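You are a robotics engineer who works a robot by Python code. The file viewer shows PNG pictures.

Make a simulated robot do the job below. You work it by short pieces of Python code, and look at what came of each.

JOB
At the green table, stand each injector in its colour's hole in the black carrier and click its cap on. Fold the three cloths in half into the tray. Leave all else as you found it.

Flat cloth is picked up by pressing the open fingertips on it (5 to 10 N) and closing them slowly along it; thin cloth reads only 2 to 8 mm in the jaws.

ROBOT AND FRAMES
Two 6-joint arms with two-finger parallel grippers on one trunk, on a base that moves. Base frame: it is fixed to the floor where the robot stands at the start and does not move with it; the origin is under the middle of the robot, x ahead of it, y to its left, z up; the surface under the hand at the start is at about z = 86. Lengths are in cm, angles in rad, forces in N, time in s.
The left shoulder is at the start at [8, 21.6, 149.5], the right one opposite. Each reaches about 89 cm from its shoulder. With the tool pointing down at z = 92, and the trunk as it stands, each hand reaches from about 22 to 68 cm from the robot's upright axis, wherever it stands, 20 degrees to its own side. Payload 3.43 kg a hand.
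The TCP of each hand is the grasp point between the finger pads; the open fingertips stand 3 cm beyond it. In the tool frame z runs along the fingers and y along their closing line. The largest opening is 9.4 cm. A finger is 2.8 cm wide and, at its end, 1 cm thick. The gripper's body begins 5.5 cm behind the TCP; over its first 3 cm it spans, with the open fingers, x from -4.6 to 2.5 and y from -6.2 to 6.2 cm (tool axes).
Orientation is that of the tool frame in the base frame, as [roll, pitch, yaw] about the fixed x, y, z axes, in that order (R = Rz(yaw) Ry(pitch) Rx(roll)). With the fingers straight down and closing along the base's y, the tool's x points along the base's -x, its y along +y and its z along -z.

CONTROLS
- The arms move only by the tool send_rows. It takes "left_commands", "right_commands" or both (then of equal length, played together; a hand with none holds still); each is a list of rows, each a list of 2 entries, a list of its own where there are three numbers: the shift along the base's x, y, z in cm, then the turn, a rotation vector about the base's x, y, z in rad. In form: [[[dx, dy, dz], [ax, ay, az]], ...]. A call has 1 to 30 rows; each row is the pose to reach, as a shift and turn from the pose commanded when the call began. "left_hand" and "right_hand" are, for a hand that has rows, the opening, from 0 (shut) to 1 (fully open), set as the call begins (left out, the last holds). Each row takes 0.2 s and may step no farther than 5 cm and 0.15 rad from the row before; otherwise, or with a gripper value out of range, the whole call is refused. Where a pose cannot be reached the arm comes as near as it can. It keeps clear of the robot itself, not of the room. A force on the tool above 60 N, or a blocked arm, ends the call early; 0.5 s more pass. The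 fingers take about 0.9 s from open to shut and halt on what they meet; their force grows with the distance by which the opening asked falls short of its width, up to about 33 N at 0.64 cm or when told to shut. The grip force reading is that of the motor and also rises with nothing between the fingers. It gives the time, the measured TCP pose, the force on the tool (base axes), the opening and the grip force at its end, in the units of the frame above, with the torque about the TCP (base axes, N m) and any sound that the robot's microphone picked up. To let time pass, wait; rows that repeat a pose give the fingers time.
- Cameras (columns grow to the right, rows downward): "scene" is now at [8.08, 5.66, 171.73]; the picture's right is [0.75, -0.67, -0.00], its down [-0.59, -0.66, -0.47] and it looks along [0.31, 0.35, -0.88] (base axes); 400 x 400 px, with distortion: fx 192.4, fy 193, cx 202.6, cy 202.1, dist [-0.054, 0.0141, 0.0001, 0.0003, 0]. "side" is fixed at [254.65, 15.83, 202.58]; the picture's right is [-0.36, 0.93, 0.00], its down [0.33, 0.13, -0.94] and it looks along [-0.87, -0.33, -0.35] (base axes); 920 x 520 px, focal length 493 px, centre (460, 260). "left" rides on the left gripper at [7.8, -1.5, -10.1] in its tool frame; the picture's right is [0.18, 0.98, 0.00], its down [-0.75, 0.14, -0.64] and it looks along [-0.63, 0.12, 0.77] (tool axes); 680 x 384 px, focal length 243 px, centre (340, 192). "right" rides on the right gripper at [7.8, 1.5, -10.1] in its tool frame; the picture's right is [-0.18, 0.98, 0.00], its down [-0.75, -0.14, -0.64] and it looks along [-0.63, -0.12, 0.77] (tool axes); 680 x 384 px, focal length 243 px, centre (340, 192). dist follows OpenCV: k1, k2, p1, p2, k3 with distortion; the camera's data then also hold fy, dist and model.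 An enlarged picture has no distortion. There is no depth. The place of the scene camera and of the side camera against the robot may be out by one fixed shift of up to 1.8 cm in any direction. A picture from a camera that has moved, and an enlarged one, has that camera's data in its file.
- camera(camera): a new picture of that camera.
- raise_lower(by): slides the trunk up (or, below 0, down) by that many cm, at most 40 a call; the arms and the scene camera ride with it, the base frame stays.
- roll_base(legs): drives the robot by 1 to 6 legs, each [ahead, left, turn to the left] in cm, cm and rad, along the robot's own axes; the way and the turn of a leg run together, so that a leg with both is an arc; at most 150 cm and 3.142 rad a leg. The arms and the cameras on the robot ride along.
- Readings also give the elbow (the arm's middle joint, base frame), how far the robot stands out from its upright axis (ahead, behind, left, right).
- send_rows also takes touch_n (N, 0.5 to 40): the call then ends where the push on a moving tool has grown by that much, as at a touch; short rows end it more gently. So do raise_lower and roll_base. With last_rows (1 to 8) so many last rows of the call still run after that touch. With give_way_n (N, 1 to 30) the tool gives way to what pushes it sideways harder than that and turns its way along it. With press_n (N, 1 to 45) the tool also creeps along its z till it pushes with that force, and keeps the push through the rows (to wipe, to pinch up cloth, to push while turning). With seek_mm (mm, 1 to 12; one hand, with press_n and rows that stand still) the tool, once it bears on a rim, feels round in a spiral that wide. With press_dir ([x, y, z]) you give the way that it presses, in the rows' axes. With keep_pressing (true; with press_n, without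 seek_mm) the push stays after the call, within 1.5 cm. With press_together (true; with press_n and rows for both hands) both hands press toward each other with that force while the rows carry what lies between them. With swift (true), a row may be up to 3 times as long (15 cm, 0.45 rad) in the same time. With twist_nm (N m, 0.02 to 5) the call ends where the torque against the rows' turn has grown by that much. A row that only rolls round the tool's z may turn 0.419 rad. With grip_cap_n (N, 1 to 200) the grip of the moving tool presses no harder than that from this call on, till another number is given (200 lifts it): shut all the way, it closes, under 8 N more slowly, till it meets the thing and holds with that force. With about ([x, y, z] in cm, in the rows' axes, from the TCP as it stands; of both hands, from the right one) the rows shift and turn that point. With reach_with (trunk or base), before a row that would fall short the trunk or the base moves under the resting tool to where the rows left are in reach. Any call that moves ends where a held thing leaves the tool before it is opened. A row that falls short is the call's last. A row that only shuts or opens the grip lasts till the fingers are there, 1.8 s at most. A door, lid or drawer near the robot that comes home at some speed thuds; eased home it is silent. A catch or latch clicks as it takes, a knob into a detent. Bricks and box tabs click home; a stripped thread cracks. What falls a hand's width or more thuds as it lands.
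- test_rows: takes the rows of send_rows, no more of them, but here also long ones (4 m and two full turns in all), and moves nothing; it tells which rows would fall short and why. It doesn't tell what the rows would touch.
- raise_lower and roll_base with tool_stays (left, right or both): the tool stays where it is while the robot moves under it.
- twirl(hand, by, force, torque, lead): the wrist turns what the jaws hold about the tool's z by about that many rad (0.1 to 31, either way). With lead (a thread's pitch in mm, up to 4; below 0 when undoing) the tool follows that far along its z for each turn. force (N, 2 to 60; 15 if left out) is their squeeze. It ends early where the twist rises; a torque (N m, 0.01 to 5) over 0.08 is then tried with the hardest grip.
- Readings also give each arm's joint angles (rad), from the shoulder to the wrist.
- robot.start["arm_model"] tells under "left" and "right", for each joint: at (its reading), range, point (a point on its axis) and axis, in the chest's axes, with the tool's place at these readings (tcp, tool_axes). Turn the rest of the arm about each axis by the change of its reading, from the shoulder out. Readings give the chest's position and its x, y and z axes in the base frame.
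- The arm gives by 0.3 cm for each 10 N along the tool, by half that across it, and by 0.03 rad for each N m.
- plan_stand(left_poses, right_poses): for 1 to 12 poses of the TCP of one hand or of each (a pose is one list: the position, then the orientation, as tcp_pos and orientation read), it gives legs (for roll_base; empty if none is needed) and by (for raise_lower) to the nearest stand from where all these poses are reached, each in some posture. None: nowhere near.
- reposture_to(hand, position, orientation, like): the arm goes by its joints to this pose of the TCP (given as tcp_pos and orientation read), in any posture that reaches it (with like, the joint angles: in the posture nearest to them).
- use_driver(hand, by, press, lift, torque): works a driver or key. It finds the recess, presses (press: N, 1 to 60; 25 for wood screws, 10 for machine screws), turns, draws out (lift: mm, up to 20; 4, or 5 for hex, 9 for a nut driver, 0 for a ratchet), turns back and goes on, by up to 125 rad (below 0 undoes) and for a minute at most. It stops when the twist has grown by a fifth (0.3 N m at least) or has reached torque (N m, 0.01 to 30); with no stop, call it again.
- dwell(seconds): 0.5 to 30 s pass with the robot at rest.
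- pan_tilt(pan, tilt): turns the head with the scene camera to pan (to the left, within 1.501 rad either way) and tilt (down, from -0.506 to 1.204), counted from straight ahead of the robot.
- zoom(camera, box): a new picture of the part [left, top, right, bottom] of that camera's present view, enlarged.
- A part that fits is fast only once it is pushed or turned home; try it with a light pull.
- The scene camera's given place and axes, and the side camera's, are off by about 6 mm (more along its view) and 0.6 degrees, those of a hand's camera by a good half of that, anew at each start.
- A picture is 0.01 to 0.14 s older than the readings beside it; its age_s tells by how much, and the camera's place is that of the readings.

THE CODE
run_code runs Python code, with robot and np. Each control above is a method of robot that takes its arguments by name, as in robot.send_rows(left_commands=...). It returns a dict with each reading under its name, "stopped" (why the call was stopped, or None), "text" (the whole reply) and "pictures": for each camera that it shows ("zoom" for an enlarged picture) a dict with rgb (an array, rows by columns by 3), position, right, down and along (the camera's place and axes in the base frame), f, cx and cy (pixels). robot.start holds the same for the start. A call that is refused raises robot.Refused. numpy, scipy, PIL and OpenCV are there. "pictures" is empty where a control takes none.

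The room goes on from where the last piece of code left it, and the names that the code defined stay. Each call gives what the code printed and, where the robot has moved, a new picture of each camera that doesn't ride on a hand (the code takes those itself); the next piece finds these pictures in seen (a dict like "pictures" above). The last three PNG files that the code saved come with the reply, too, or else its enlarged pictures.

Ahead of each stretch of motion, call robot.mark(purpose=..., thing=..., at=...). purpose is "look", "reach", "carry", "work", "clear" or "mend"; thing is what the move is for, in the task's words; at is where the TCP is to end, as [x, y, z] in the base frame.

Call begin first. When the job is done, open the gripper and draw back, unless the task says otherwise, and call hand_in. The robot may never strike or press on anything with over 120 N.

Request:
begin()

```text
The code runs in /workdir/runs/start0.
clock: 0.0
left_tcp_pos: [38.35, 51.09, 104.85]
left_orientation: [3.138, 0.003, -3.142]
left_ft_force: [0.0, 0.0, 0.0]
left_torque: [0.0, 0.0, 0.0]
left_grip_width: 9.41
left_grasp_force: 0.1
left_joint angles: [0.771, 0.232, 0.0, 1.782, 0.0, -2.011, -0.771]
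left_elbow: [16.6, 29.9, 115.1]
right_tcp_pos: [46.04, 2.48, 104.96]
right_orientation: [3.142, 0.0, 3.142]
right_ft_force: [0.0, 0.0, 0.0]
right_torque: [0.0, 0.0, 0.0]
right_grip_width: 9.41
right_grasp_force: 0.1
right_joint angles: [-0.564, 0.305, 0.0, 1.681, 0.0, -1.986, 0.564]
right_elbow: [20.2, -13.9, 116.1]
trunk travel left (down, up): [-82.6, 1.4]
robot x, y, heading: [0.16, 0.06, -0.005]
stands out: [51.0, 33.0, 57.0, 31.0]
chest position: [0.03, 0.02, 149.48]
chest axes: [[1.0, 0.0, -0.0002], [0.0, 1.0, -0.0001], [0.0002, 0.0001, 1.0]]
head pan, tilt: [0.841, 1.08]
at 0 s; pictures: scene, side
```

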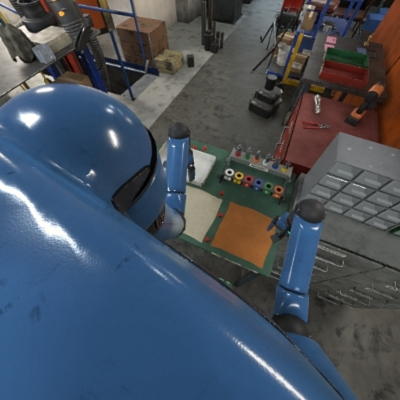

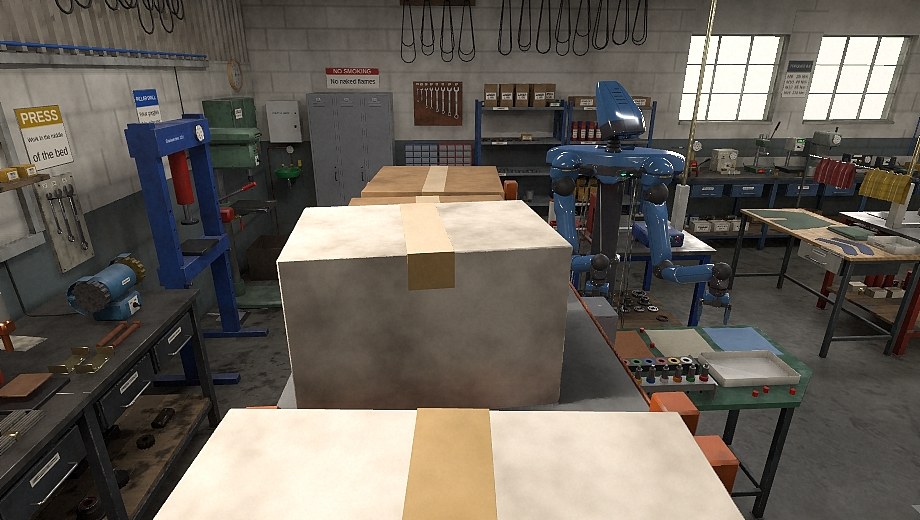

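```python
from PIL import Image
import cv2, time
def save(p,name,scale=1):
    im=Image.fromarray(np.asarray(p['rgb']).astype(np.uint8))
    if scale!=1: im=im.resize((int(im.width*scale),int(im.height*scale)),Image.LANCZOS)
    im.save(name)
print(robot.start.keys())
print(robot.start['arm_model'])
z1=robot.zoom(camera='side',box=[600,300,820,424])
z2=robot.zoom(camera='scene',box=[150,130,310,290])
for z in (z1,z2):
    p=z['pictures']['zoom']; print({k:v for k,v in p.items() if k!='rgb'},p['rgb'].shape)
```

```text
dict_keys(['stopped', 'text', 'clock', 'left_tcp_pos', 'left_orientation', 'left_ft_force', 'left_torque', 'left_grip_width', 'left_grasp_force', 'left_joint angles', 'left_elbow', 'right_tcp_pos', 'right_orientation', 'right_ft_force', 'right_torque', 'right_grip_width', 'right_grasp_force', 'right_joint angles', 'right_elbow', 'trunk travel left (down, up)', 'robot x, y, heading', 'stands out', 'chest position', 'chest axes', 'head pan, tilt', 'pictures', 'arm_model'])
{'left': {'at': [0.77178, 0.23265, 0.0, 1.78198, 0.00035, -2.00975, -0.77178], 'range': [[-1.8675, 1.8675], [-1.15192, 2.16421], [0.0, 0.0], [0.03491, 2.56563], [-2.86234, 2.86234], [-2.00713, 2.00713], [-3.00197, 3.00197]], 'point': [[7.97, 21.55, 10.21], [7.97, 21.55, 0.02], [9.77, 23.3, -10.55], [16.54, 29.89, -34.39], [24.26, 37.4, -33.37], [38.23, 51.0, -24.09], [38.26, 51.02, -31.09]], 'axis': [[-0.0002, -0.0001, 1.0], [0.6975, -0.7166, 0.0001], [0.0, 0.0, 0.0], [0.6975, -0.7166, 0.0001], [-0.6471, -0.6299, -0.4295], [0.6974, -0.7167, 0.0003], [-0.0037, -0.0032, 1.0]], 'slides': [False, False, False, False, False, False, False], 'tcp': [38.31, 51.07, -44.59], 'tool_axes': [[-1.0, -0.0001, -0.0037], [-0.0001, 1.0, 0.0032], [0.0037, 0.0032, -1.0]]}, 'right': {'at': [-0.56374, 0.30543,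 0.0, 1.6811, -0.00017, -1.98601, 0.56374], 'range': [[-1.8675, 1.8675], [-1.15192, 2.16421], [0.0, 0.0], [0.03491, 2.56563], [-2.86234, 2.86234], [-2.00713, 2.00713], [-3.00197, 3.00197]], 'point': [[7.97, -21.58, 10.21], [7.97, -21.58, 0.02], [10.74, -19.83, -10.35], [20.17, -13.87, -33.43], [29.29, -8.1, -32.71], [45.99, 2.46, -23.98], [45.99, 2.46, -30.98]], 'axis': [[0.0002, 0.0001, -1.0], [0.5344, -0.8452, 0.0], [0.0, 0.0, 0.0], [0.5344, -0.8452, 0.0], [0.7731, 0.4888, 0.4041], [0.5343, -0.8453, 0.0002], [0.0007, 0.0003, -1.0]], 'slides': [False, False, False, False, False, False, False], 'tcp': [46.0, 2.46, -44.48], 'tool_axes': [[-1.0, 0.0001, -0.0007], [0.0001, 1.0, 0.0003], [0.0007, 0.0003, -1.0]]}}
{'position': array([254.65,  15.83, 202.58]), 'right': array([-0.3572,  0.934 ,  0.    ]), 'down': array([ 0.3313,  0.1267, -0.935 ]), 'along': array([-0.8733, -0.334 , -0.3547]), 'f': 2061.3, 'cx': -585.5, 'cy': -166.5, 'age_s': 0.016} (520, 920, 3)
{'position': array([  8.08,   5.66, 171.73]), 'right': array([ 7.454e-01, -6.666e-01, -1.000e-04]), 'down': array([-0.5882, -0.6577, -0.4706]), 'along': array([ 0.3137,  0.3508, -0.8823]), 'f': 470.6, 'cx': 130.5, 'cy': 179.9, 'age_s': 0.019} (400, 400, 3)
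at 0 s; pictures: 002_zoom.png, 003_zoom.png
```

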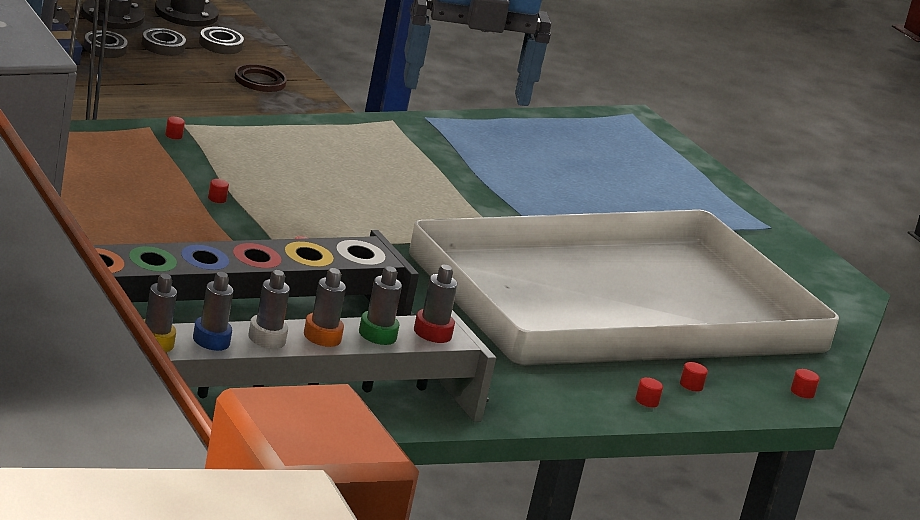

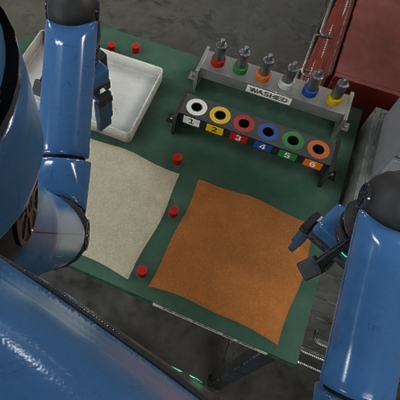

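```python
pl=robot.camera(camera='left')['pictures']['left']; pr=robot.camera(camera='right')['pictures']['right']
save(pl,'l.png',1.5); save(pr,'r.png',1.5)
for p in (pl,pr): print({k:v for k,v in p.items() if k!='rgb'})
z=robot.zoom(camera='scene',box=[218,140,298,220])['pictures']['zoom']; save(z,'z.png',2.2)
zs0=z
```

```text
{'position': array([ 30.52,  49.6 , 115.02]), 'right': array([-0.1858,  0.9826,  0.0033]), 'down': array([0.752, 0.14 , 0.644]), 'along': array([ 0.6324,  0.1221, -0.7649]), 'f': 243.1, 'cx': 340.0, 'cy': 192.0, 'age_s': 0.02}
{'position': array([ 38.26,   3.86, 114.99]), 'right': array([1.825e-01, 9.832e-01, 8.000e-04]), 'down': array([ 0.7546, -0.1405,  0.6411]), 'along': array([ 0.6304, -0.1164, -0.7675]), 'f': 243.1, 'cx': 340.0, 'cy': 192.0, 'age_s': 0.027}
at 0 s; pictures: l.png, r.png, z.png
```

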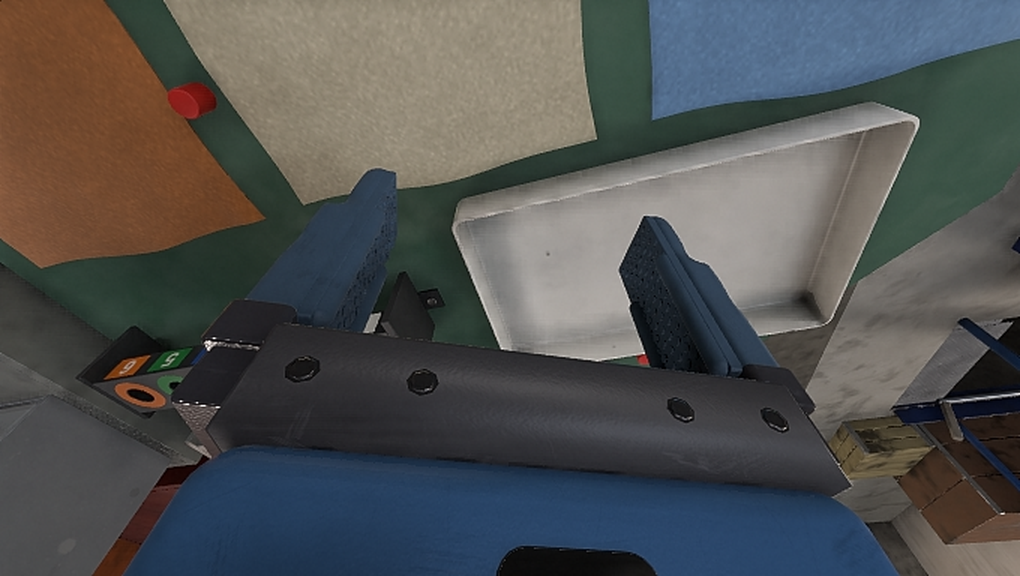

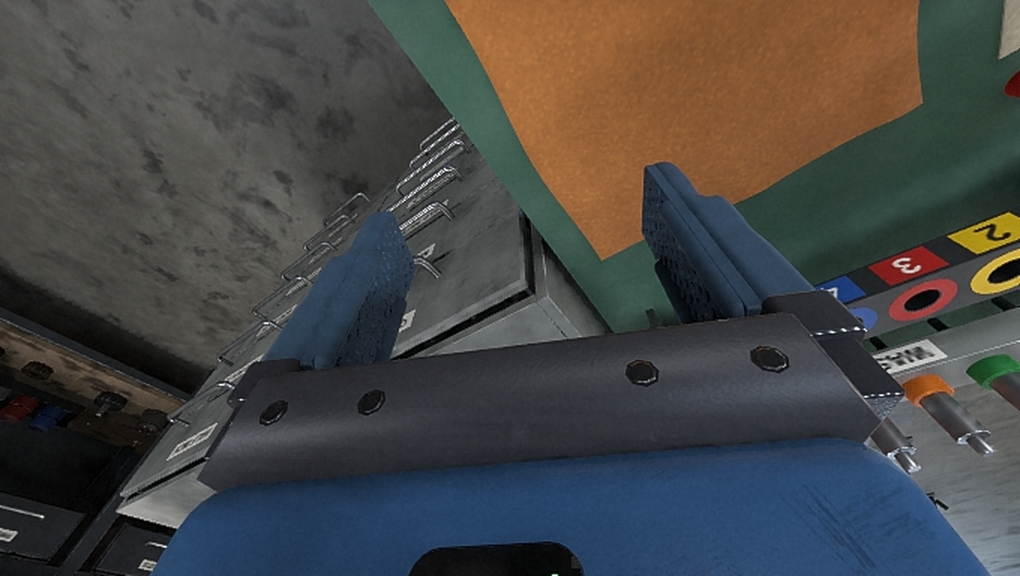

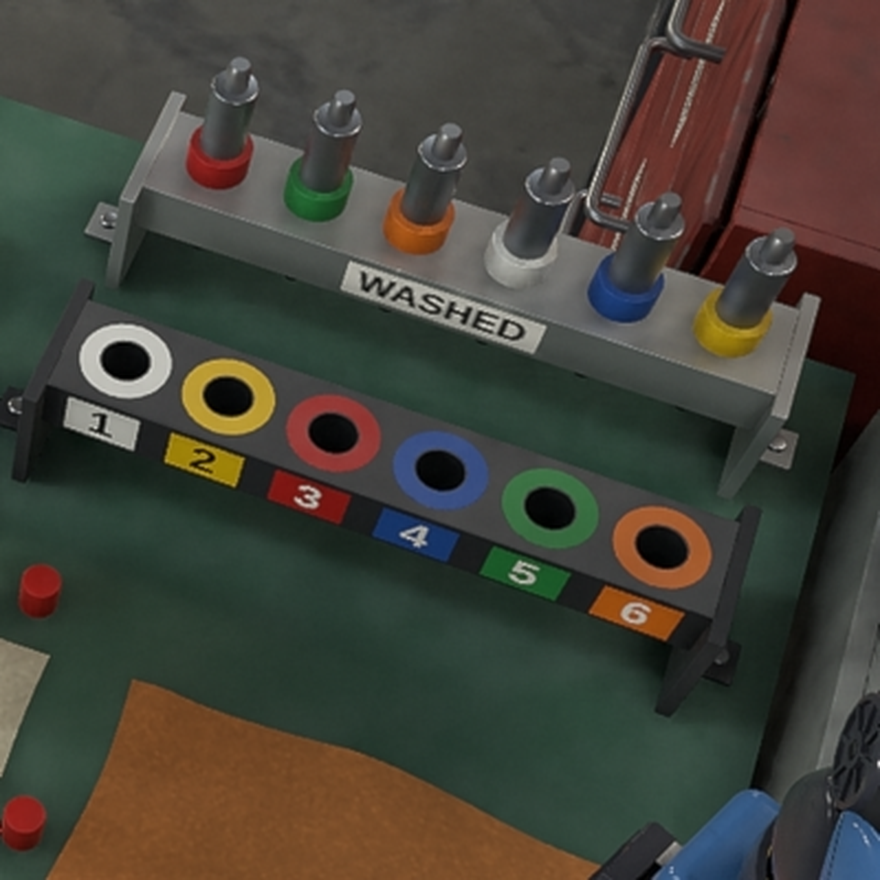

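```python
def ray(p,u,v):
    x=(u-p['cx'])/p['f']; y=(v-p['cy'])/p.get('fy',p['f'])
    if p.get('dist') is not None:
        K=np.array([[p['f'],0,p['cx']],[0,p.get('fy',p['f']),p['cy']],[0,0,1]])
        x,y=cv2.undistortPoints(np.array([[[u,v]]],float),K,np.array(p['dist'],float))[0,0]
    d=np.array(p['along'])+x*np.array(p['right'])+y*np.array(p['down'])
    return np.array(p['position'],float),d/np.linalg.norm(d)
def onz(p,u,v,z):
    o,d=ray(p,u,v); return o+d*(z-o[2])/d[2]
def proj(p,X):
    X=np.array(X,float)-np.array(p['position'])
    z=X@np.array(p['along']); x=X@np.array(p['right'])/z; y=X@np.array(p['down'])/z
    if p.get('dist') is not None:
        k1,k2,p1,p2,k3=p['dist']; r2=x*x+y*y; s=1+k1*r2+k2*r2*r2+k3*r2**3
        x,y=x*s+2*p1*x*y+p2*(r2+2*x*x), y*s+p1*(r2+2*y*y)+2*p2*x*y
    return np.stack([p['cx']+p['f']*x,p['cy']+p.get('fy',p['f'])*y],-1)
def tri(obs):
    A=np.zeros((3,3));b=np.zeros(3);R=[]
    for p,u,v in obs:
        o,d=ray(p,u,v); M=np.eye(3)-np.outer(d,d);A+=M;b+=M@o;R.append((o,M))
    X=np.linalg.solve(A,b)
    return X,[float(np.linalg.norm(M@(X-o))) for o,M in R]
np.set_printoptions(precision=2,suppress=True,linewidth=160)
zsd1=z1['pictures']['zoom']; zsc1=z2['pictures']['zoom']
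zsd2=robot.zoom(camera='side',box=[612,340,732,408])['pictures']['zoom']; save(zsd2,'a.png',1.5)
zsd3=robot.zoom(camera='side',box=[690,315,820,410])['pictures']['zoom']; save(zsd3,'b.png',1.5)
print(zsd2['rgb'].shape,zsd3['rgb'].shape)
zsc2=robot.zoom(camera='scene',box=[145,125,225,205])['pictures']['zoom']; save(zsc2,'c.png',2.2)
print({k:v for k,v in robot.start['pictures']['scene'].items() if k!='rgb'})
```

```text
(520, 920, 3) (520, 920, 3)
{'position': array([  8.08,   5.66, 171.73]), 'right': array([ 0.75, -0.67, -0.  ]), 'down': array([-0.59, -0.66, -0.47]), 'along': array([ 0.31,  0.35, -0.88]), 'f': 192.4, 'cx': 202.6, 'cy': 202.1, 'fy': 193.0, 'dist': array([-0.05,  0.01,  0.  ,  0.  ,  0.  ]), 'model': 'radial', 'age_s': 0.019}
at 0 s; pictures: a.png, b.png, c.png
```

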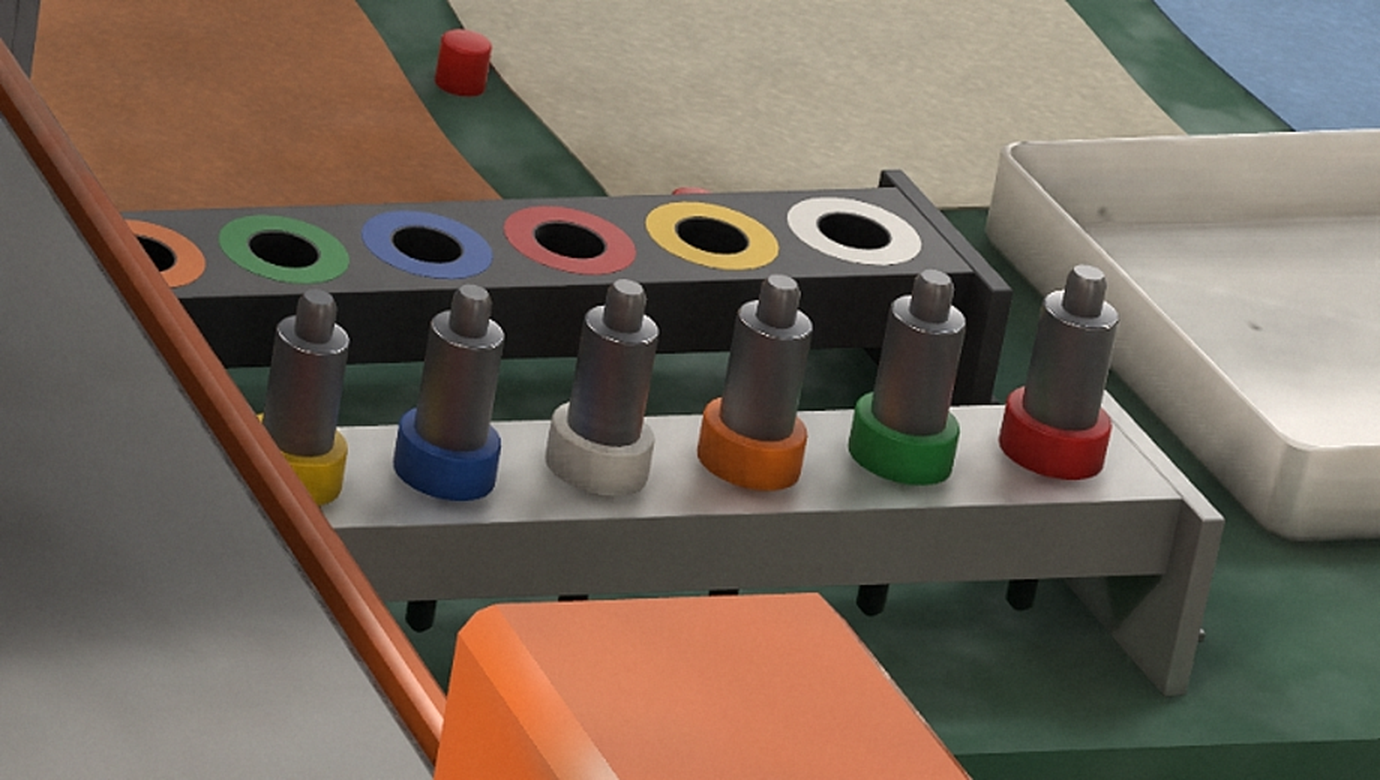

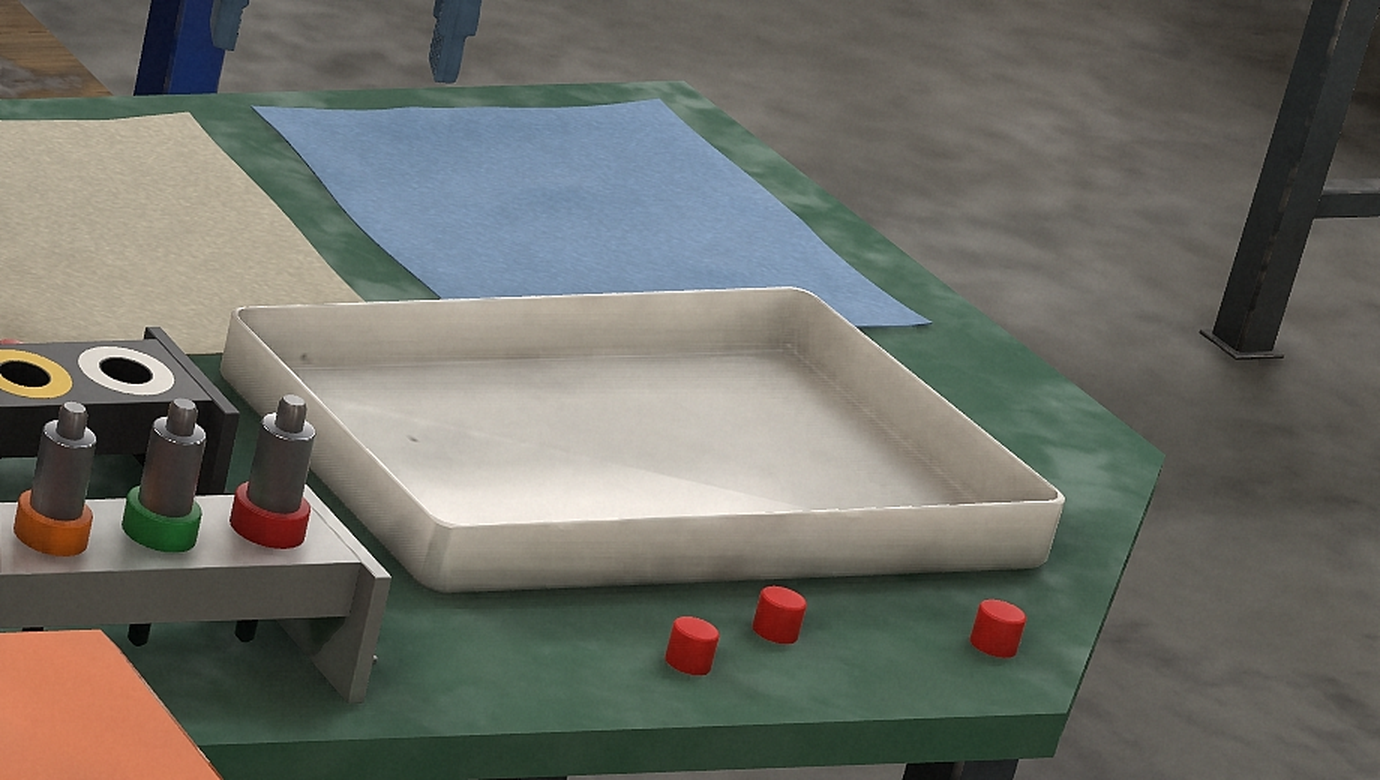

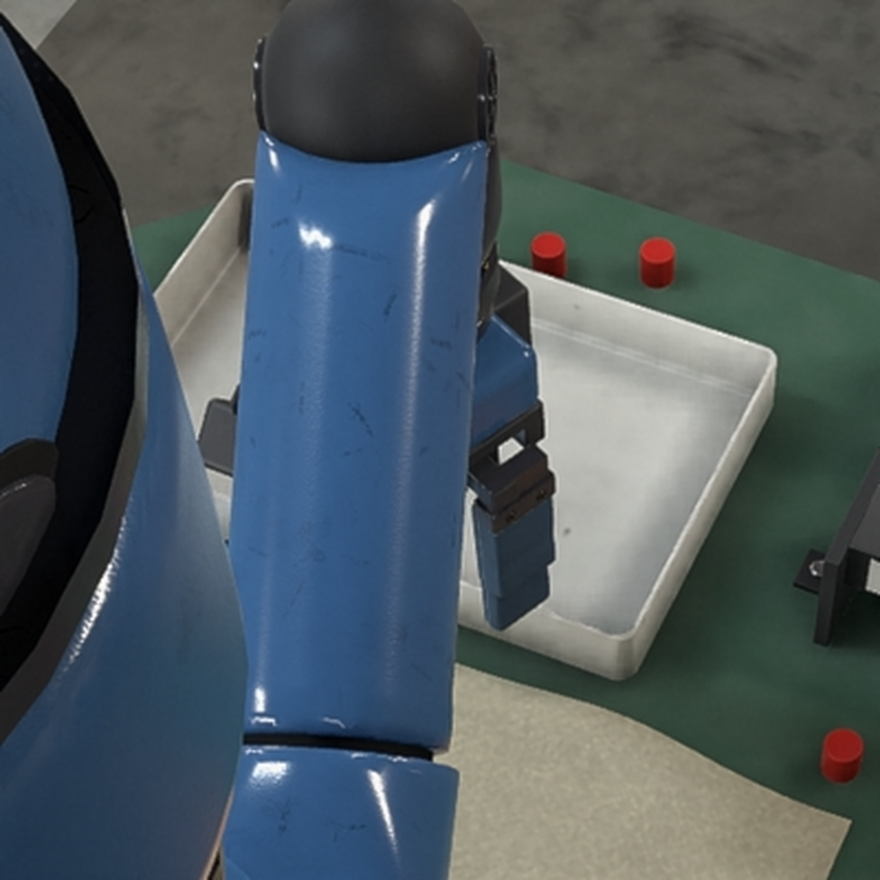

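```python
def S(p,u,v,s): return (p,(u+.5)/s-.5,(v+.5)/s-.5)
top_sc=dict(red=(239,65),green=(344,98),orange=(448,131),white=(557,165),blue=(668,200),yellow=(781,236))
top_sd=dict(red=(1086,272),green=(933,277),orange=(780,282),white=(626,287),blue=(472,292),yellow=(316,298))
h_sc=dict(white=(125,361),yellow=(228,397),red=(333,433),blue=(440,470),green=(550,508),orange=(662,547))
h_sd=dict(white=(854,230),yellow=(712,235),red=(570,240),blue=(427,244),green=(284,248))
for k in top_sc: print('top',k,*tri([S(zs0,*top_sc[k],2.2),S(zsd2,*top_sd[k],1.5)]))
for k in h_sd: print('hole',k,*tri([S(zs0,*h_sc[k],2.2),S(zsd2,*h_sd[k],1.5)]))
print('cap B',*tri([S(zs0,24,812,2.2),S(zsd2,465,41,1.5)]))
print('cap C',*tri([S(zs0,41,580,2.2),S(zsd2,690,197,1.5)]))
print('cap D',*tri([S(zsc2,657,250,2.2),S(zsd3,695,627,1.5)]))
print('cap E',*tri([S(zsc2,548,245,2.2),S(zsd3,782,596,1.5)]))
print('cap A',*tri([S(zsc1,142,270,1),S(zsd1,176,120,1)]))
print('tray c',*tri([S(zsc2,773,354,2.2),S(zsd3,446,526,1.5)]))
print('tray c',*tri([S(zsc2,625,638,2.2),S(zsd3,237,309,1.5)]))
print('tray c',*tri([S(zsc2,240,182,2.2),S(zsd3,1062,499,1.5)]))
print('cloth corner',*tri([S(zsc1,199,180,1),S(pl,265,219,1.5),S(pr,923,102,1.5)]))
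print('cloth corner',*tri([S(zsc1,180,174,1),S(pl,303,205,1.5),S(pr,999,58,1.5)]))
print('cloth corner',*tri([S(pl,43,268,1.5),S(pr,602,260,1.5)]))
for nm,q in dict(o1=(199,180),o2=(150,286),o3=(277,344),b1=(180,174),b2=(127,279),t1=(298,363),t2=(363,113),t3=(70,266)).items(): print(nm,onz(zsc1,*q,86))
for nm,q in dict(o=(150,127),b1=(186,125),b2=(393,121),bl1=(425,118),bl2=(633,114),bl3=(771,227),t1=(645,105),t2=(889,293),t3=(838,427),t4=(415,443),t5=(72,121)).items(): print(nm,onz(zsd1,*q,86))
for nm,q in dict(b=(597,139),bl=(652,120)).items(): print(nm,onz(*S(pl,*q,1.5),86))
```

```text
top red [70.08 46.1  99.1 ] [0.2861331680694909, 0.2861331680695086]
top green [72.21 41.38 99.1 ] [0.32431074493653206, 0.32431074493651785]
top orange [74.27 36.73 99.07] [0.417435991518871, 0.4174359915188777]
top white [76.42 32.01 99.07] [0.4689939174624424, 0.46899391746243196]
top blue [78.56 27.31 99.06] [0.5127539418322675, 0.5127539418322621]
top yellow [80.72 22.58 99.  ] [0.5818569264915785, 0.5818569264915748]
hole white [58.   40.55 92.34] [0.32703585710108485, 0.3270358571010557]
hole yellow [60.13 35.84 92.31] [0.37312565884104354, 0.37312565884104215]
hole red [62.27 31.15 92.3 ] [0.4259325176034336, 0.42593251760343454]
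hole blue [64.39 26.45 92.3 ] [0.48419471465826514, 0.4841947146582524]
hole green [66.53 21.73 92.3 ] [0.5201651007984952, 0.5201651007984981]
cap B [39.95 28.04 87.55] [0.5681036550725599, 0.5681036550725324]
cap C [48.95 36.16 87.48] [0.5463420893804207, 0.5463420893804221]
cap D [63.47 65.65 87.12] [0.1348056193684906, 0.13480561936852342]
cap E [59.3  69.88 87.16] [0.09017430995452624, 0.09017430995453217]
cap A [27.04 23.15 87.7 ] [0.5287833120386843, 0.5287833120386818]
tray c [61.83 54.96 89.09] [0.1798127928196457, 0.17981279281964124]
tray c [44.44 46.79 89.47] [0.20812075345561415, 0.20812075345560702]
tray c [48.74 83.09 89.09] [0.026039172237589742, 0.026039172237595182]
cloth corner [49.78 31.07 86.35] [1.078672371521974, 0.6153779353491248, 0.5569180065433169]
cloth corner [47.75 34.62 86.4 ] [0.9947716952783945, 0.5828841158491325, 0.5053070696279638]
cloth corner [59.98  8.85 86.34] [0.045632788141260955, 0.04563278814126857]
o1 [49.09 30.3  86.  ]
o2 [26.47 20.83 86.  ]
o3 [35.99 -1.39 86.  ]
b1 [47.16 33.92 86.  ]
b2 [24.18 24.64 86.  ]
t1 [36.26 -5.79 86.  ]
t2 [88.57 17.75 86.  ]
t3 [17.84 33.65 86.  ]
o [26.77 19.97 86.  ]
b1 [24.77 23.85 86.  ]
b2 [15.14 46.36 86.  ]
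bl1 [13.01 49.9  86.  ]
bl2 [ 3.23 72.76 86.  ]
bl3 [26.14 82.48 86.  ]
t1 [ 0.22 74.44 86.  ]
t2 [36.25 90.85 86.  ]
t3 [63.2  80.76 86.  ]
t4 [79.42 44.79 86.  ]
t5 [28.5  11.41 86.  ]
b [38.44 58.03 86.  ]
bl [36.35 61.62 86.  ]
at 0 s; pictures: none, as the robot has not moved
```

```python
za=robot.zoom(camera='side',box=[520,130,790,340])['pictures']['zoom']; save(za,'a.png',1.5)
zb=robot.zoom(camera='side',box=[600,380,848,520])['pictures']['zoom']; save(zb,'b.png',1.2)
zc=robot.zoom(camera='scene',box=[180,110,400,330])['pictures']['zoom']; save(zc,'c.png',2.4)
```

```text
at 0 s; pictures: a.png, b.png, c.png
```

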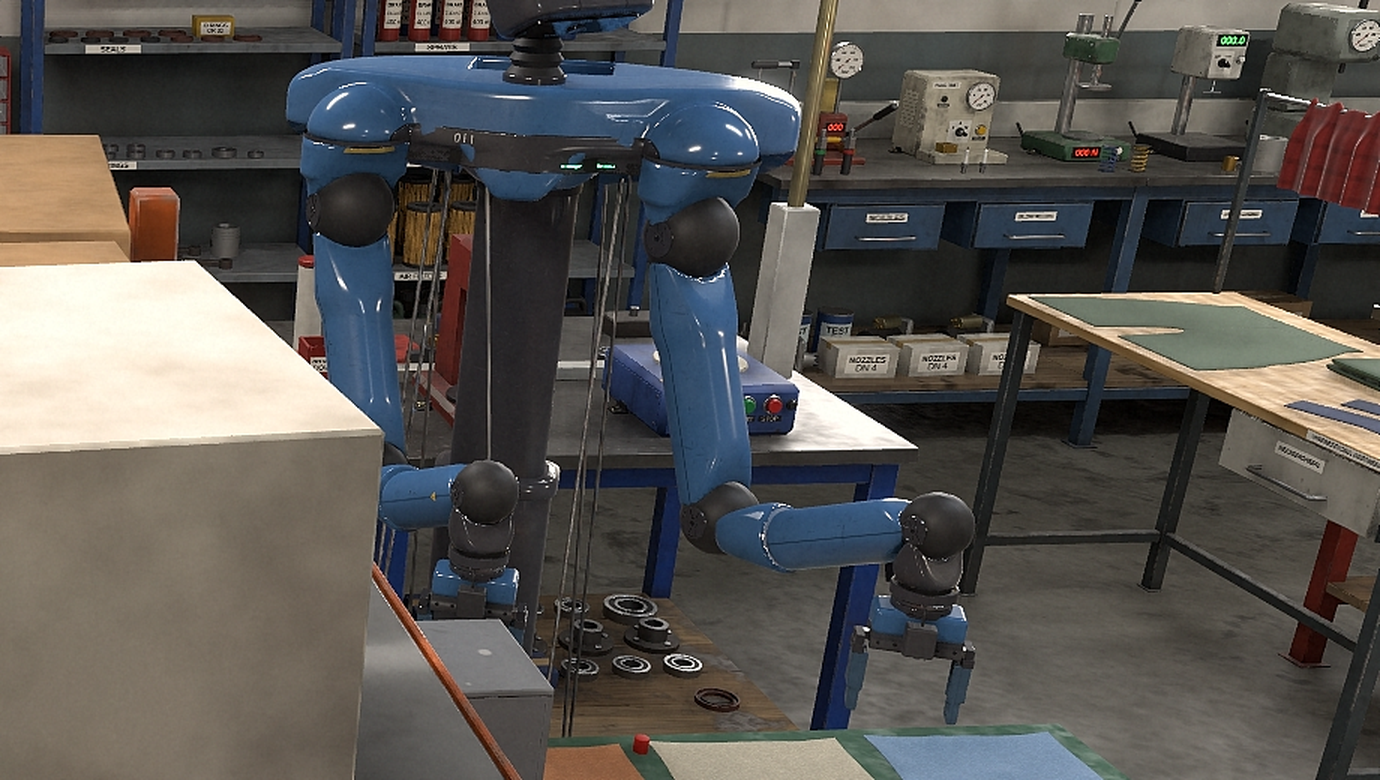

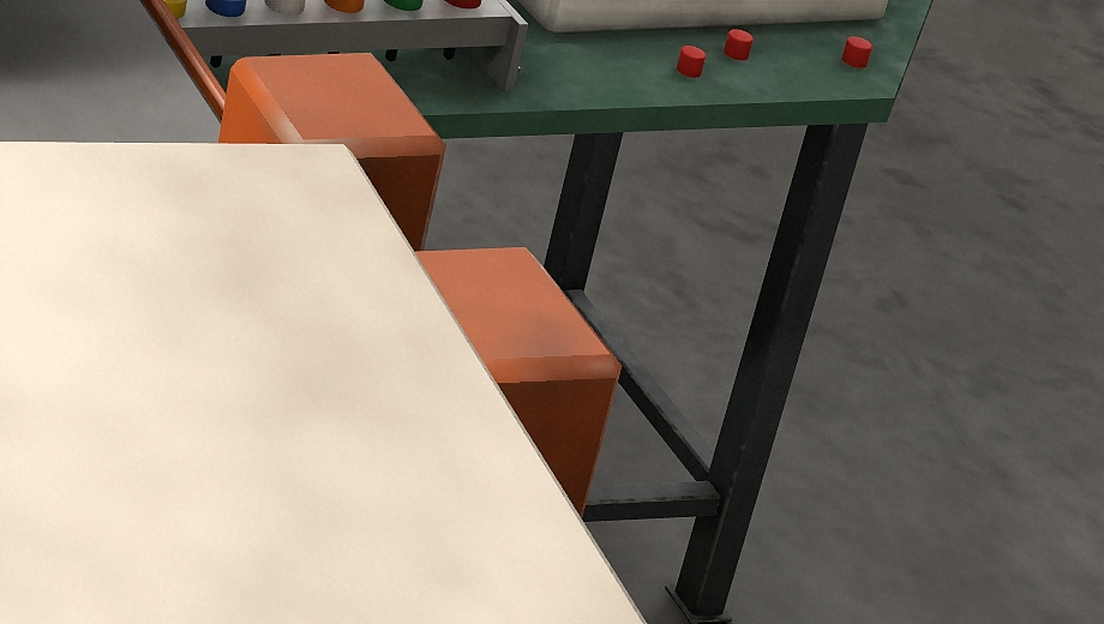

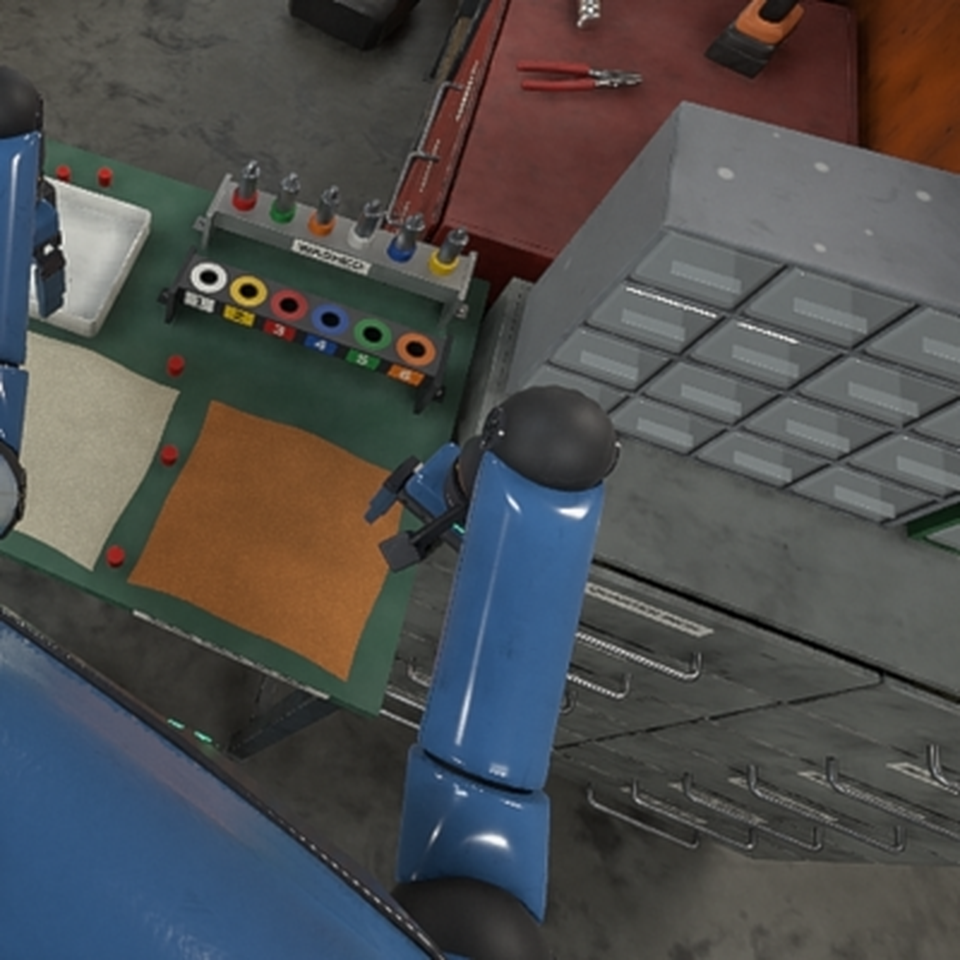

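```python
TH=np.deg2rad(24.4)
U=np.array([np.cos(TH),np.sin(TH),0]);V=np.array([-np.sin(TH),np.cos(TH),0]);Z=np.array([0,0,1.])
def T(X): X=np.array(X,float); return np.stack([X@U,X@V,X[...,2]],-1)
def B(u,v,z): return u*U+v*V+z*Z
X,e=tri([S(zc,683,101,2.4),S(za,553,690,1.5)]);print('org far',T(X),e)
X,e=tri([S(zc,669,226,2.4),S(za,499,619,1.5)]);print('org near',T(X),e)
for z in (86,90,95): print('cab',z,T(onz(*S(pr,546,245,1.5),z)),T(onz(*S(zc,515,279,2.4),z)),T(onz(*S(zc,600,548,2.4),z)),T(onz(*S(zc,950,682,2.4),z)))
print('leg foot',T(onz(*S(zb,700,618,1.2),0)), T(onz(*S(zc,232,750,2.4),0)))
for z in (15,20,25,30): print(z,T(onz(*S(zb,715,483,1.2),z)),T(onz(*S(zb,572,290,1.2),z)))
zd=robot.zoom(camera='scene',box=[200,235,280,315])['pictures']['zoom']; 
im=np.clip((zd['rgb']/255.)**0.6*255,0,255).astype(np.uint8); Image.fromarray(im).resize((960,960),Image.LANCZOS).save('a.png')
ze=robot.zoom(camera='scene',box=[160,230,400,400])['pictures']['zoom']; 
im=np.clip((ze['rgb']/255.)**0.7*255,0,255).astype(np.uint8); Image.fromarray(im).resize((960,960),Image.LANCZOS).save('b.png')
from scipy.spatial.transform import Rotation as Rot
from scipy.optimize import least_squares
AM=robot.start['arm_model']
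def fk(hand,q,pts=False):
    m=AM[hand]; R=np.eye(3); t=np.zeros(3); P=[]
    for i in range(7):
        a=np.array(m['axis'][i]); p=np.array(m['point'][i]); P.append(R@p+t)
        if i==2: continue
        Ri=Rot.from_rotvec(a/np.linalg.norm(a)*(q[i]-m['at'][i])).as_matrix()
        t=R@(p-Ri@p)+t; R=R@Ri
    pos=R@np.array(m['tcp'])+t; Rt=R@np.array(m['tool_axes']).T
    return (pos,Rt,np.array(P)) if pts else (pos,Rt)
def ik(hand,pos,Rt,q0=None):
    m=AM[hand]; idx=[0,1,3,4,5,6]; rg=np.array(m['range'])[idx]
    q0=np.array(m['at'] if q0 is None else q0,float)
    def f(x):
        q=np.zeros(7);q[idx]=x;p,R=fk(hand,q)
        return np.r_[p-pos,30*Rot.from_matrix(R@Rt.T).as_rotvec()]
    r=least_squares(f,np.clip(q0[idx],rg[:,0]+1e-3,rg[:,1]-1e-3),bounds=(rg[:,0],rg[:,1]))
    q=np.zeros(7);q[idx]=r.x
    return q,float(np.linalg.norm(r.fun))
RD=np.diag([-1.,1,-1])
for h in ('left',):
  for chest in (149.5,140,130,120):
    for z in (89,97,108):
        ok=[r for r in range(10,80,2) if ik(h,np.array([8+r,21.55,z-chest]),RD)[1]<0.05]
        print(chest,z,ok[0],ok[-1])
```

```text
org far [ 83.57 -23.74 120.91] [0.6615039013147204, 0.6615039013147211]
org near [ 67.8  -23.84 121.08] [0.5834391074929562, 0.5834391074929582]
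cab 86 [ 53.88 -20.33  86.  ] [ 90.71 -22.91  86.  ] [ 57.24 -38.07  86.  ] [ 57.04 -72.7   86.  ]
cab 90 [ 51.47 -19.22  90.  ] [ 86.93 -21.75  90.  ] [ 55.03 -36.2   90.  ] [ 54.83 -69.23  90.  ]
cab 95 [ 48.47 -17.83  95.  ] [ 82.21 -20.31  95.  ] [ 52.25 -33.88  95.  ] [ 52.07 -64.88  95.  ]
leg foot [68.04 64.33  0.  ] [ 33.04 -17.07   0.  ]
15 [64.05 65.27 15.  ] [34.39 66.67 15.  ]
20 [68.7  61.11 20.  ] [39.83 62.47 20.  ]
25 [73.35 56.95 25.  ] [45.27 58.28 25.  ]
30 [78.   52.79 30.  ] [50.71 54.08 30.  ]
149.5 89 10 54
149.5 97 10 60
149.5 108 50 64
140 89 10 60
140 97 48 64
140 108 60 66
130 89 50 64
130 97 60 66
130 108 66 68
120 89 62 66
120 97 66 68
Traceback (most recent call last):
  File "code6", line 41, in <module>
    print(chest,z,ok[0],ok[-1])
                  ~~^^^
IndexError: list index out of range
at 0 s; pictures: a.png, b.png
```

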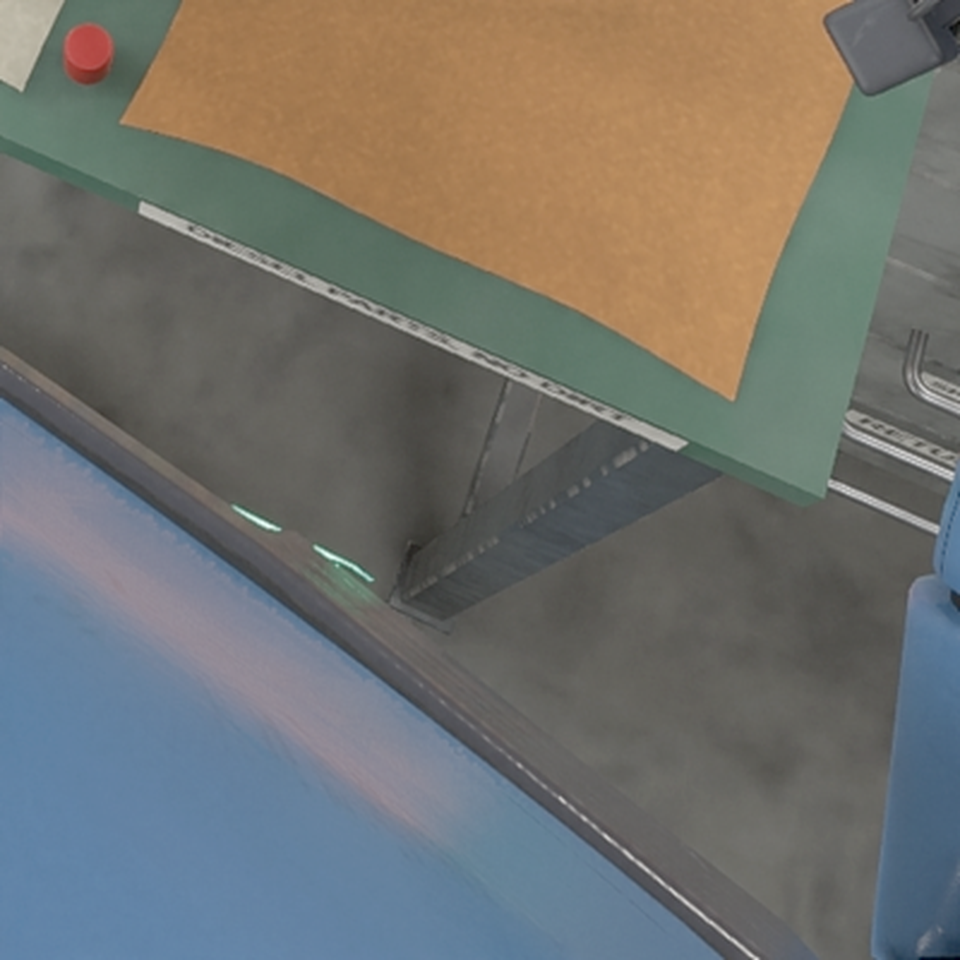

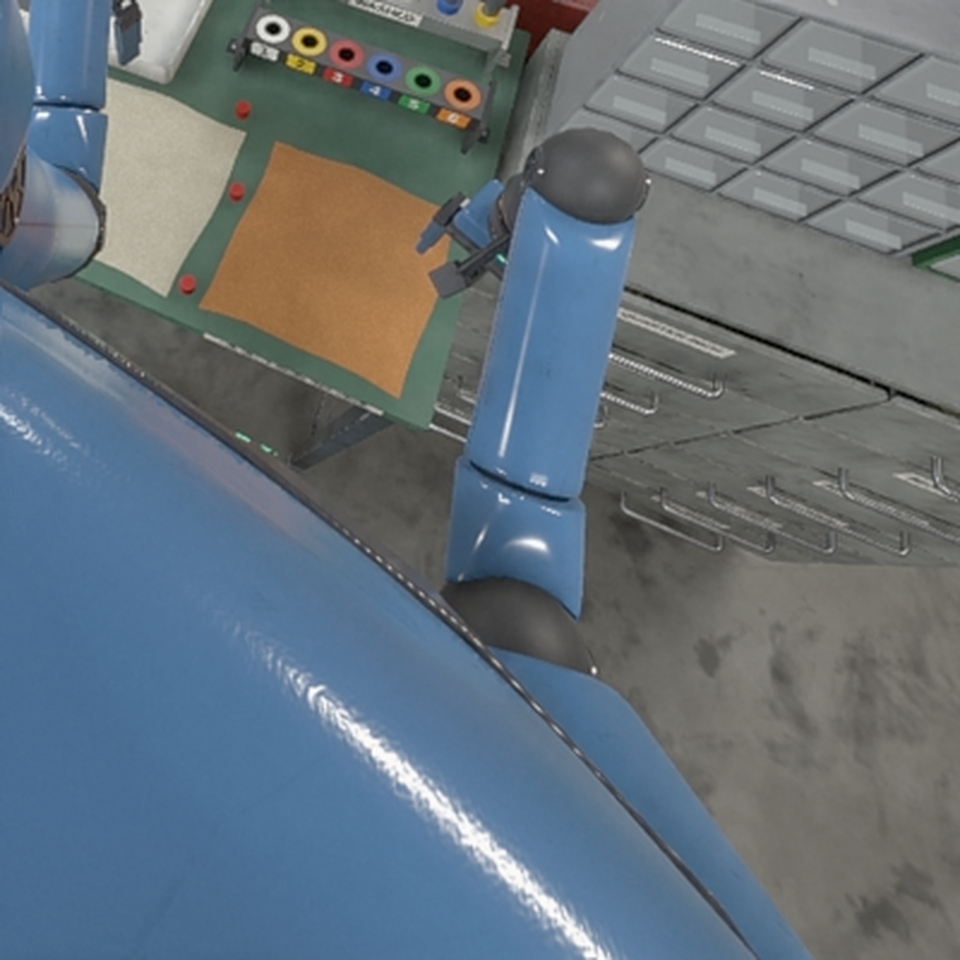

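```python
def Rz(a): return Rot.from_euler('z',a).as_matrix()
def RT(psi=0.): return Rz(TH+psi)@RD   # psi=0: camera toward robot, closing along v
def eul(R): return Rot.from_matrix(R).as_euler('xyz')
def pose(u,v,z,psi=0): return [float(x) for x in list(B(u,v,z))+list(eul(RT(psi)))]
Rp=[pose(82.9,-12.8,97),pose(82.9,-12.8,104),pose(82.9,13,97),pose(69.6,-12.8,104),pose(69.6,3,104),pose(34.2,9.9,89.3),pose(45,-14,89,-1.57),pose(45,43,89,1.57)]
Lp=[pose(85,50,89.3),pose(85,33.6,89.3),pose(69.6,2.7,101),pose(69.6,13,104),pose(45,5,89,-1.57),pose(45,62,89,-1.57)]
for kw in (dict(right_poses=Rp[:5]),dict(right_poses=Rp,left_poses=Lp),dict(right_poses=Rp[:6],left_poses=Lp[:4])):
    try:
        r=robot.plan_stand(**kw); print(r['text'])
    except Exception as e: print('ERR',e)
print('table behind',onz(*S(za,915,447,1.5),86),onz(*S(za,560,455,1.5),86))
for z in (80,100,120,140): print(z,(proj(za,[0,0,z])+.5)*1.5,(proj(za,[-10,0,z])+.5)*1.5)
for r in range(8,68,4):
    zz=[z for z in np.arange(80,120,0.5) if ik('left',np.array([8+r,21.55,z-149.5]),RD)[1]<0.05]
    print(r,zz[0] if zz else None,zz[-1] if zz else None)
zf=robot.zoom(camera='side',box=[540,230,700,340])['pictures']['zoom']; save(zf,'a.png',1.3)
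```

```text
legs: [[7.5, 30.0, 0.0], [0.0, 0.0, 0.524]]
by: 0.0
legs: None
by: None
legs: None
by: None
table behind [-114.58   67.03   86.  ] [-85.92   4.57  86.  ]
80 [480.76 674.29] [488.08 646.67]
100 [494.58 549.76] [501.65 525.4 ]
120 [509.16 418.34] [515.94 397.66]
140 [524.57 279.47] [531.01 262.9 ]
8 80.0 103.5
12 80.0 105.0
16 80.0 105.5
20 80.0 104.0
24 80.0 103.0
28 80.0 102.5
32 80.0 102.5
36 80.0 103.0
40 80.0 104.0
44 80.0 105.0
48 80.5 107.0
52 85.0 109.5
56 90.0 113.0
60 96.5 118.0
64 105.0 119.5
at 0 s; pictures: scene, side, a.png
```

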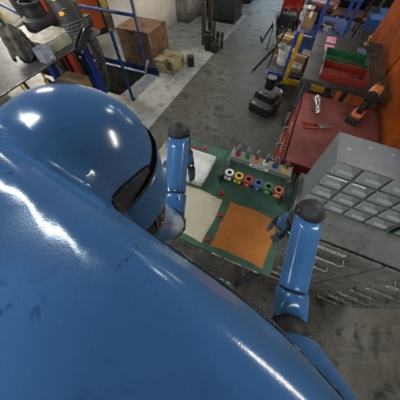

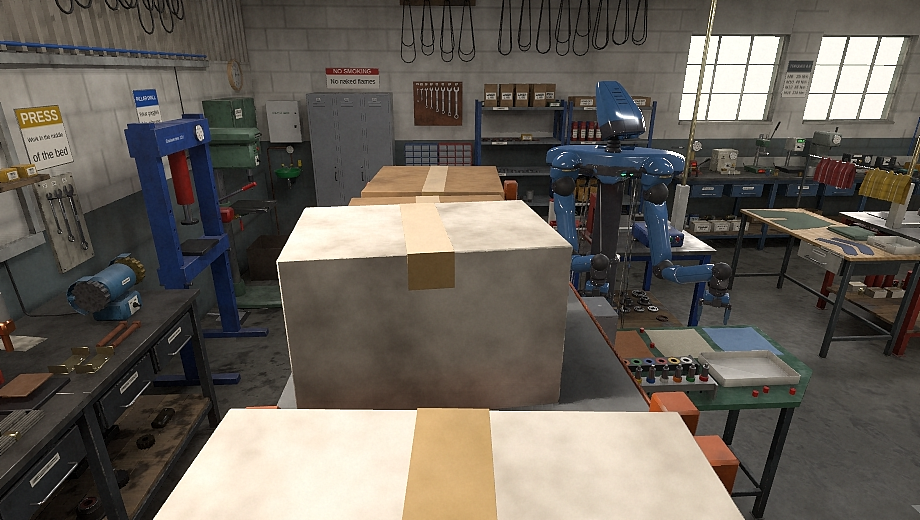

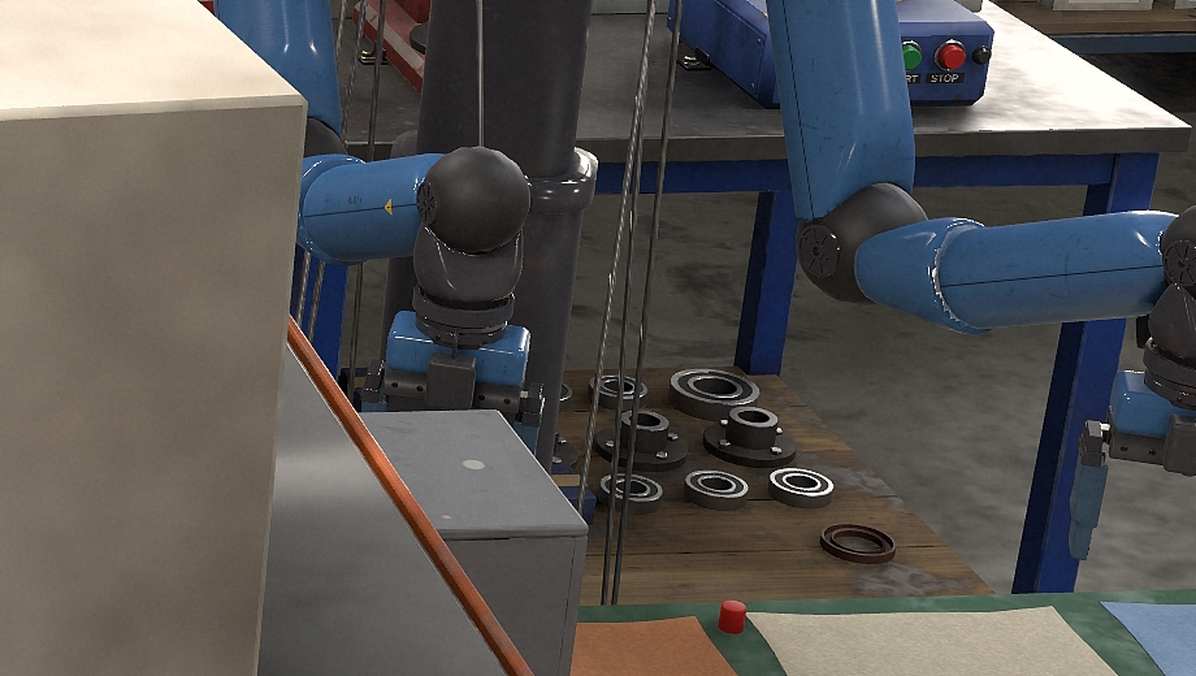

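```python
robot.mark(purpose='reach',thing='green table',at=[float(x) for x in B(65,26.4,105)])
r=robot.roll_base(legs=[[-5.0,23.5,0.431]])
print(r['text'])
x,y,h=r['robot x, y, heading']; print(T([x,y,0]),h-TH)
```

```text
clock: 2.4
left_tcp_pos: [3.73, 84.01, 104.93]
left_orientation: [3.136, 0.003, -2.709]
left_ft_force: [-0.3, 0.9, -0.5]
left_torque: [-0.15, 0.02, 0.09]
left_grip_width: 9.41
left_grasp_force: 0.0
left_joint angles: [0.771, 0.232, 0.0, 1.782, 0.0, -2.011, -0.771]
left_elbow: [-7.3, 55.8, 115.1]
right_tcp_pos: [31.07, 43.09, 104.94]
right_orientation: [3.14, 0.0, -2.71]
right_ft_force: [0.1, 0.7, -0.4]
right_torque: [0.07, -0.12, 0.21]
right_grip_width: 9.41
right_grasp_force: 0.1
right_joint angles: [-0.564, 0.305, 0.0, 1.681, 0.0, -1.986, 0.564]
right_elbow: [14.3, 17.6, 116.1]
trunk travel left (down, up): [-82.6, 1.4]
robot x, y, heading: [-9.71, 21.68, 0.434]
stands out: [51.0, 38.0, 57.0, 37.0]
chest position: [-9.62, 21.52, 149.48]
chest axes: [[0.9081, 0.4188, -0.0008], [-0.4188, 0.9081, 0.0019], [0.0016, -0.0014, 1.0]]
head pan, tilt: [0.841, 1.08]
[ 0.11 23.75  0.  ] 0.008139662513383605
at 2 s; pictures: scene, side
```

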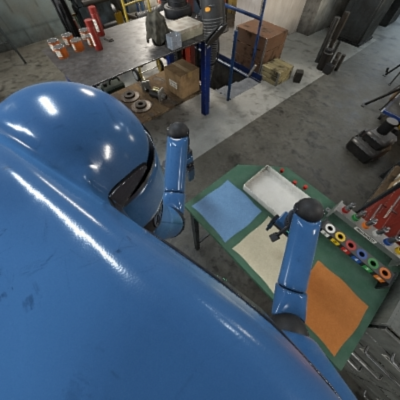

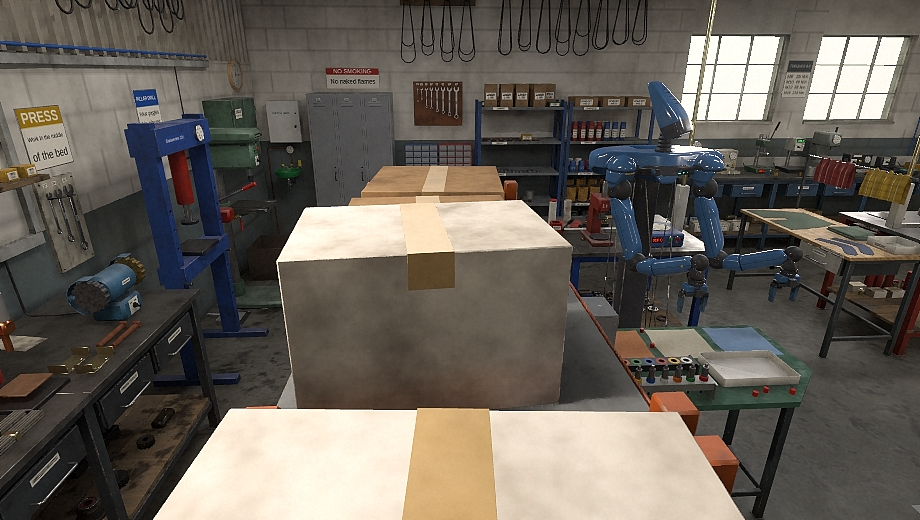

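```python
za2=robot.zoom(camera='side',box=[570,220,780,340])['pictures']['zoom']; save(za2,'a.png',1.4)
zb2=robot.zoom(camera='scene',box=[175,155,315,295])['pictures']['zoom']; save(zb2,'b.png',2.4)
zc2=robot.zoom(camera='scene',box=[285,195,400,385])['pictures']['zoom']; save(zc2,'c.png',2.4)
pr2=robot.camera(camera='right')['pictures']['right']; pl2=robot.camera(camera='left')['pictures']['left']
for z in (60,80,100,120,140): print(z,(proj(za2,[-9.7,21.6,z])+.5)*1.4)
```

```text
60 [408.24 740.44]
80 [436.05 548.1 ]
100 [465.35 345.48]
120 [496.26 131.73]
140 [528.91 -94.1 ]
at 2 s; pictures: a.png, b.png, c.png
```

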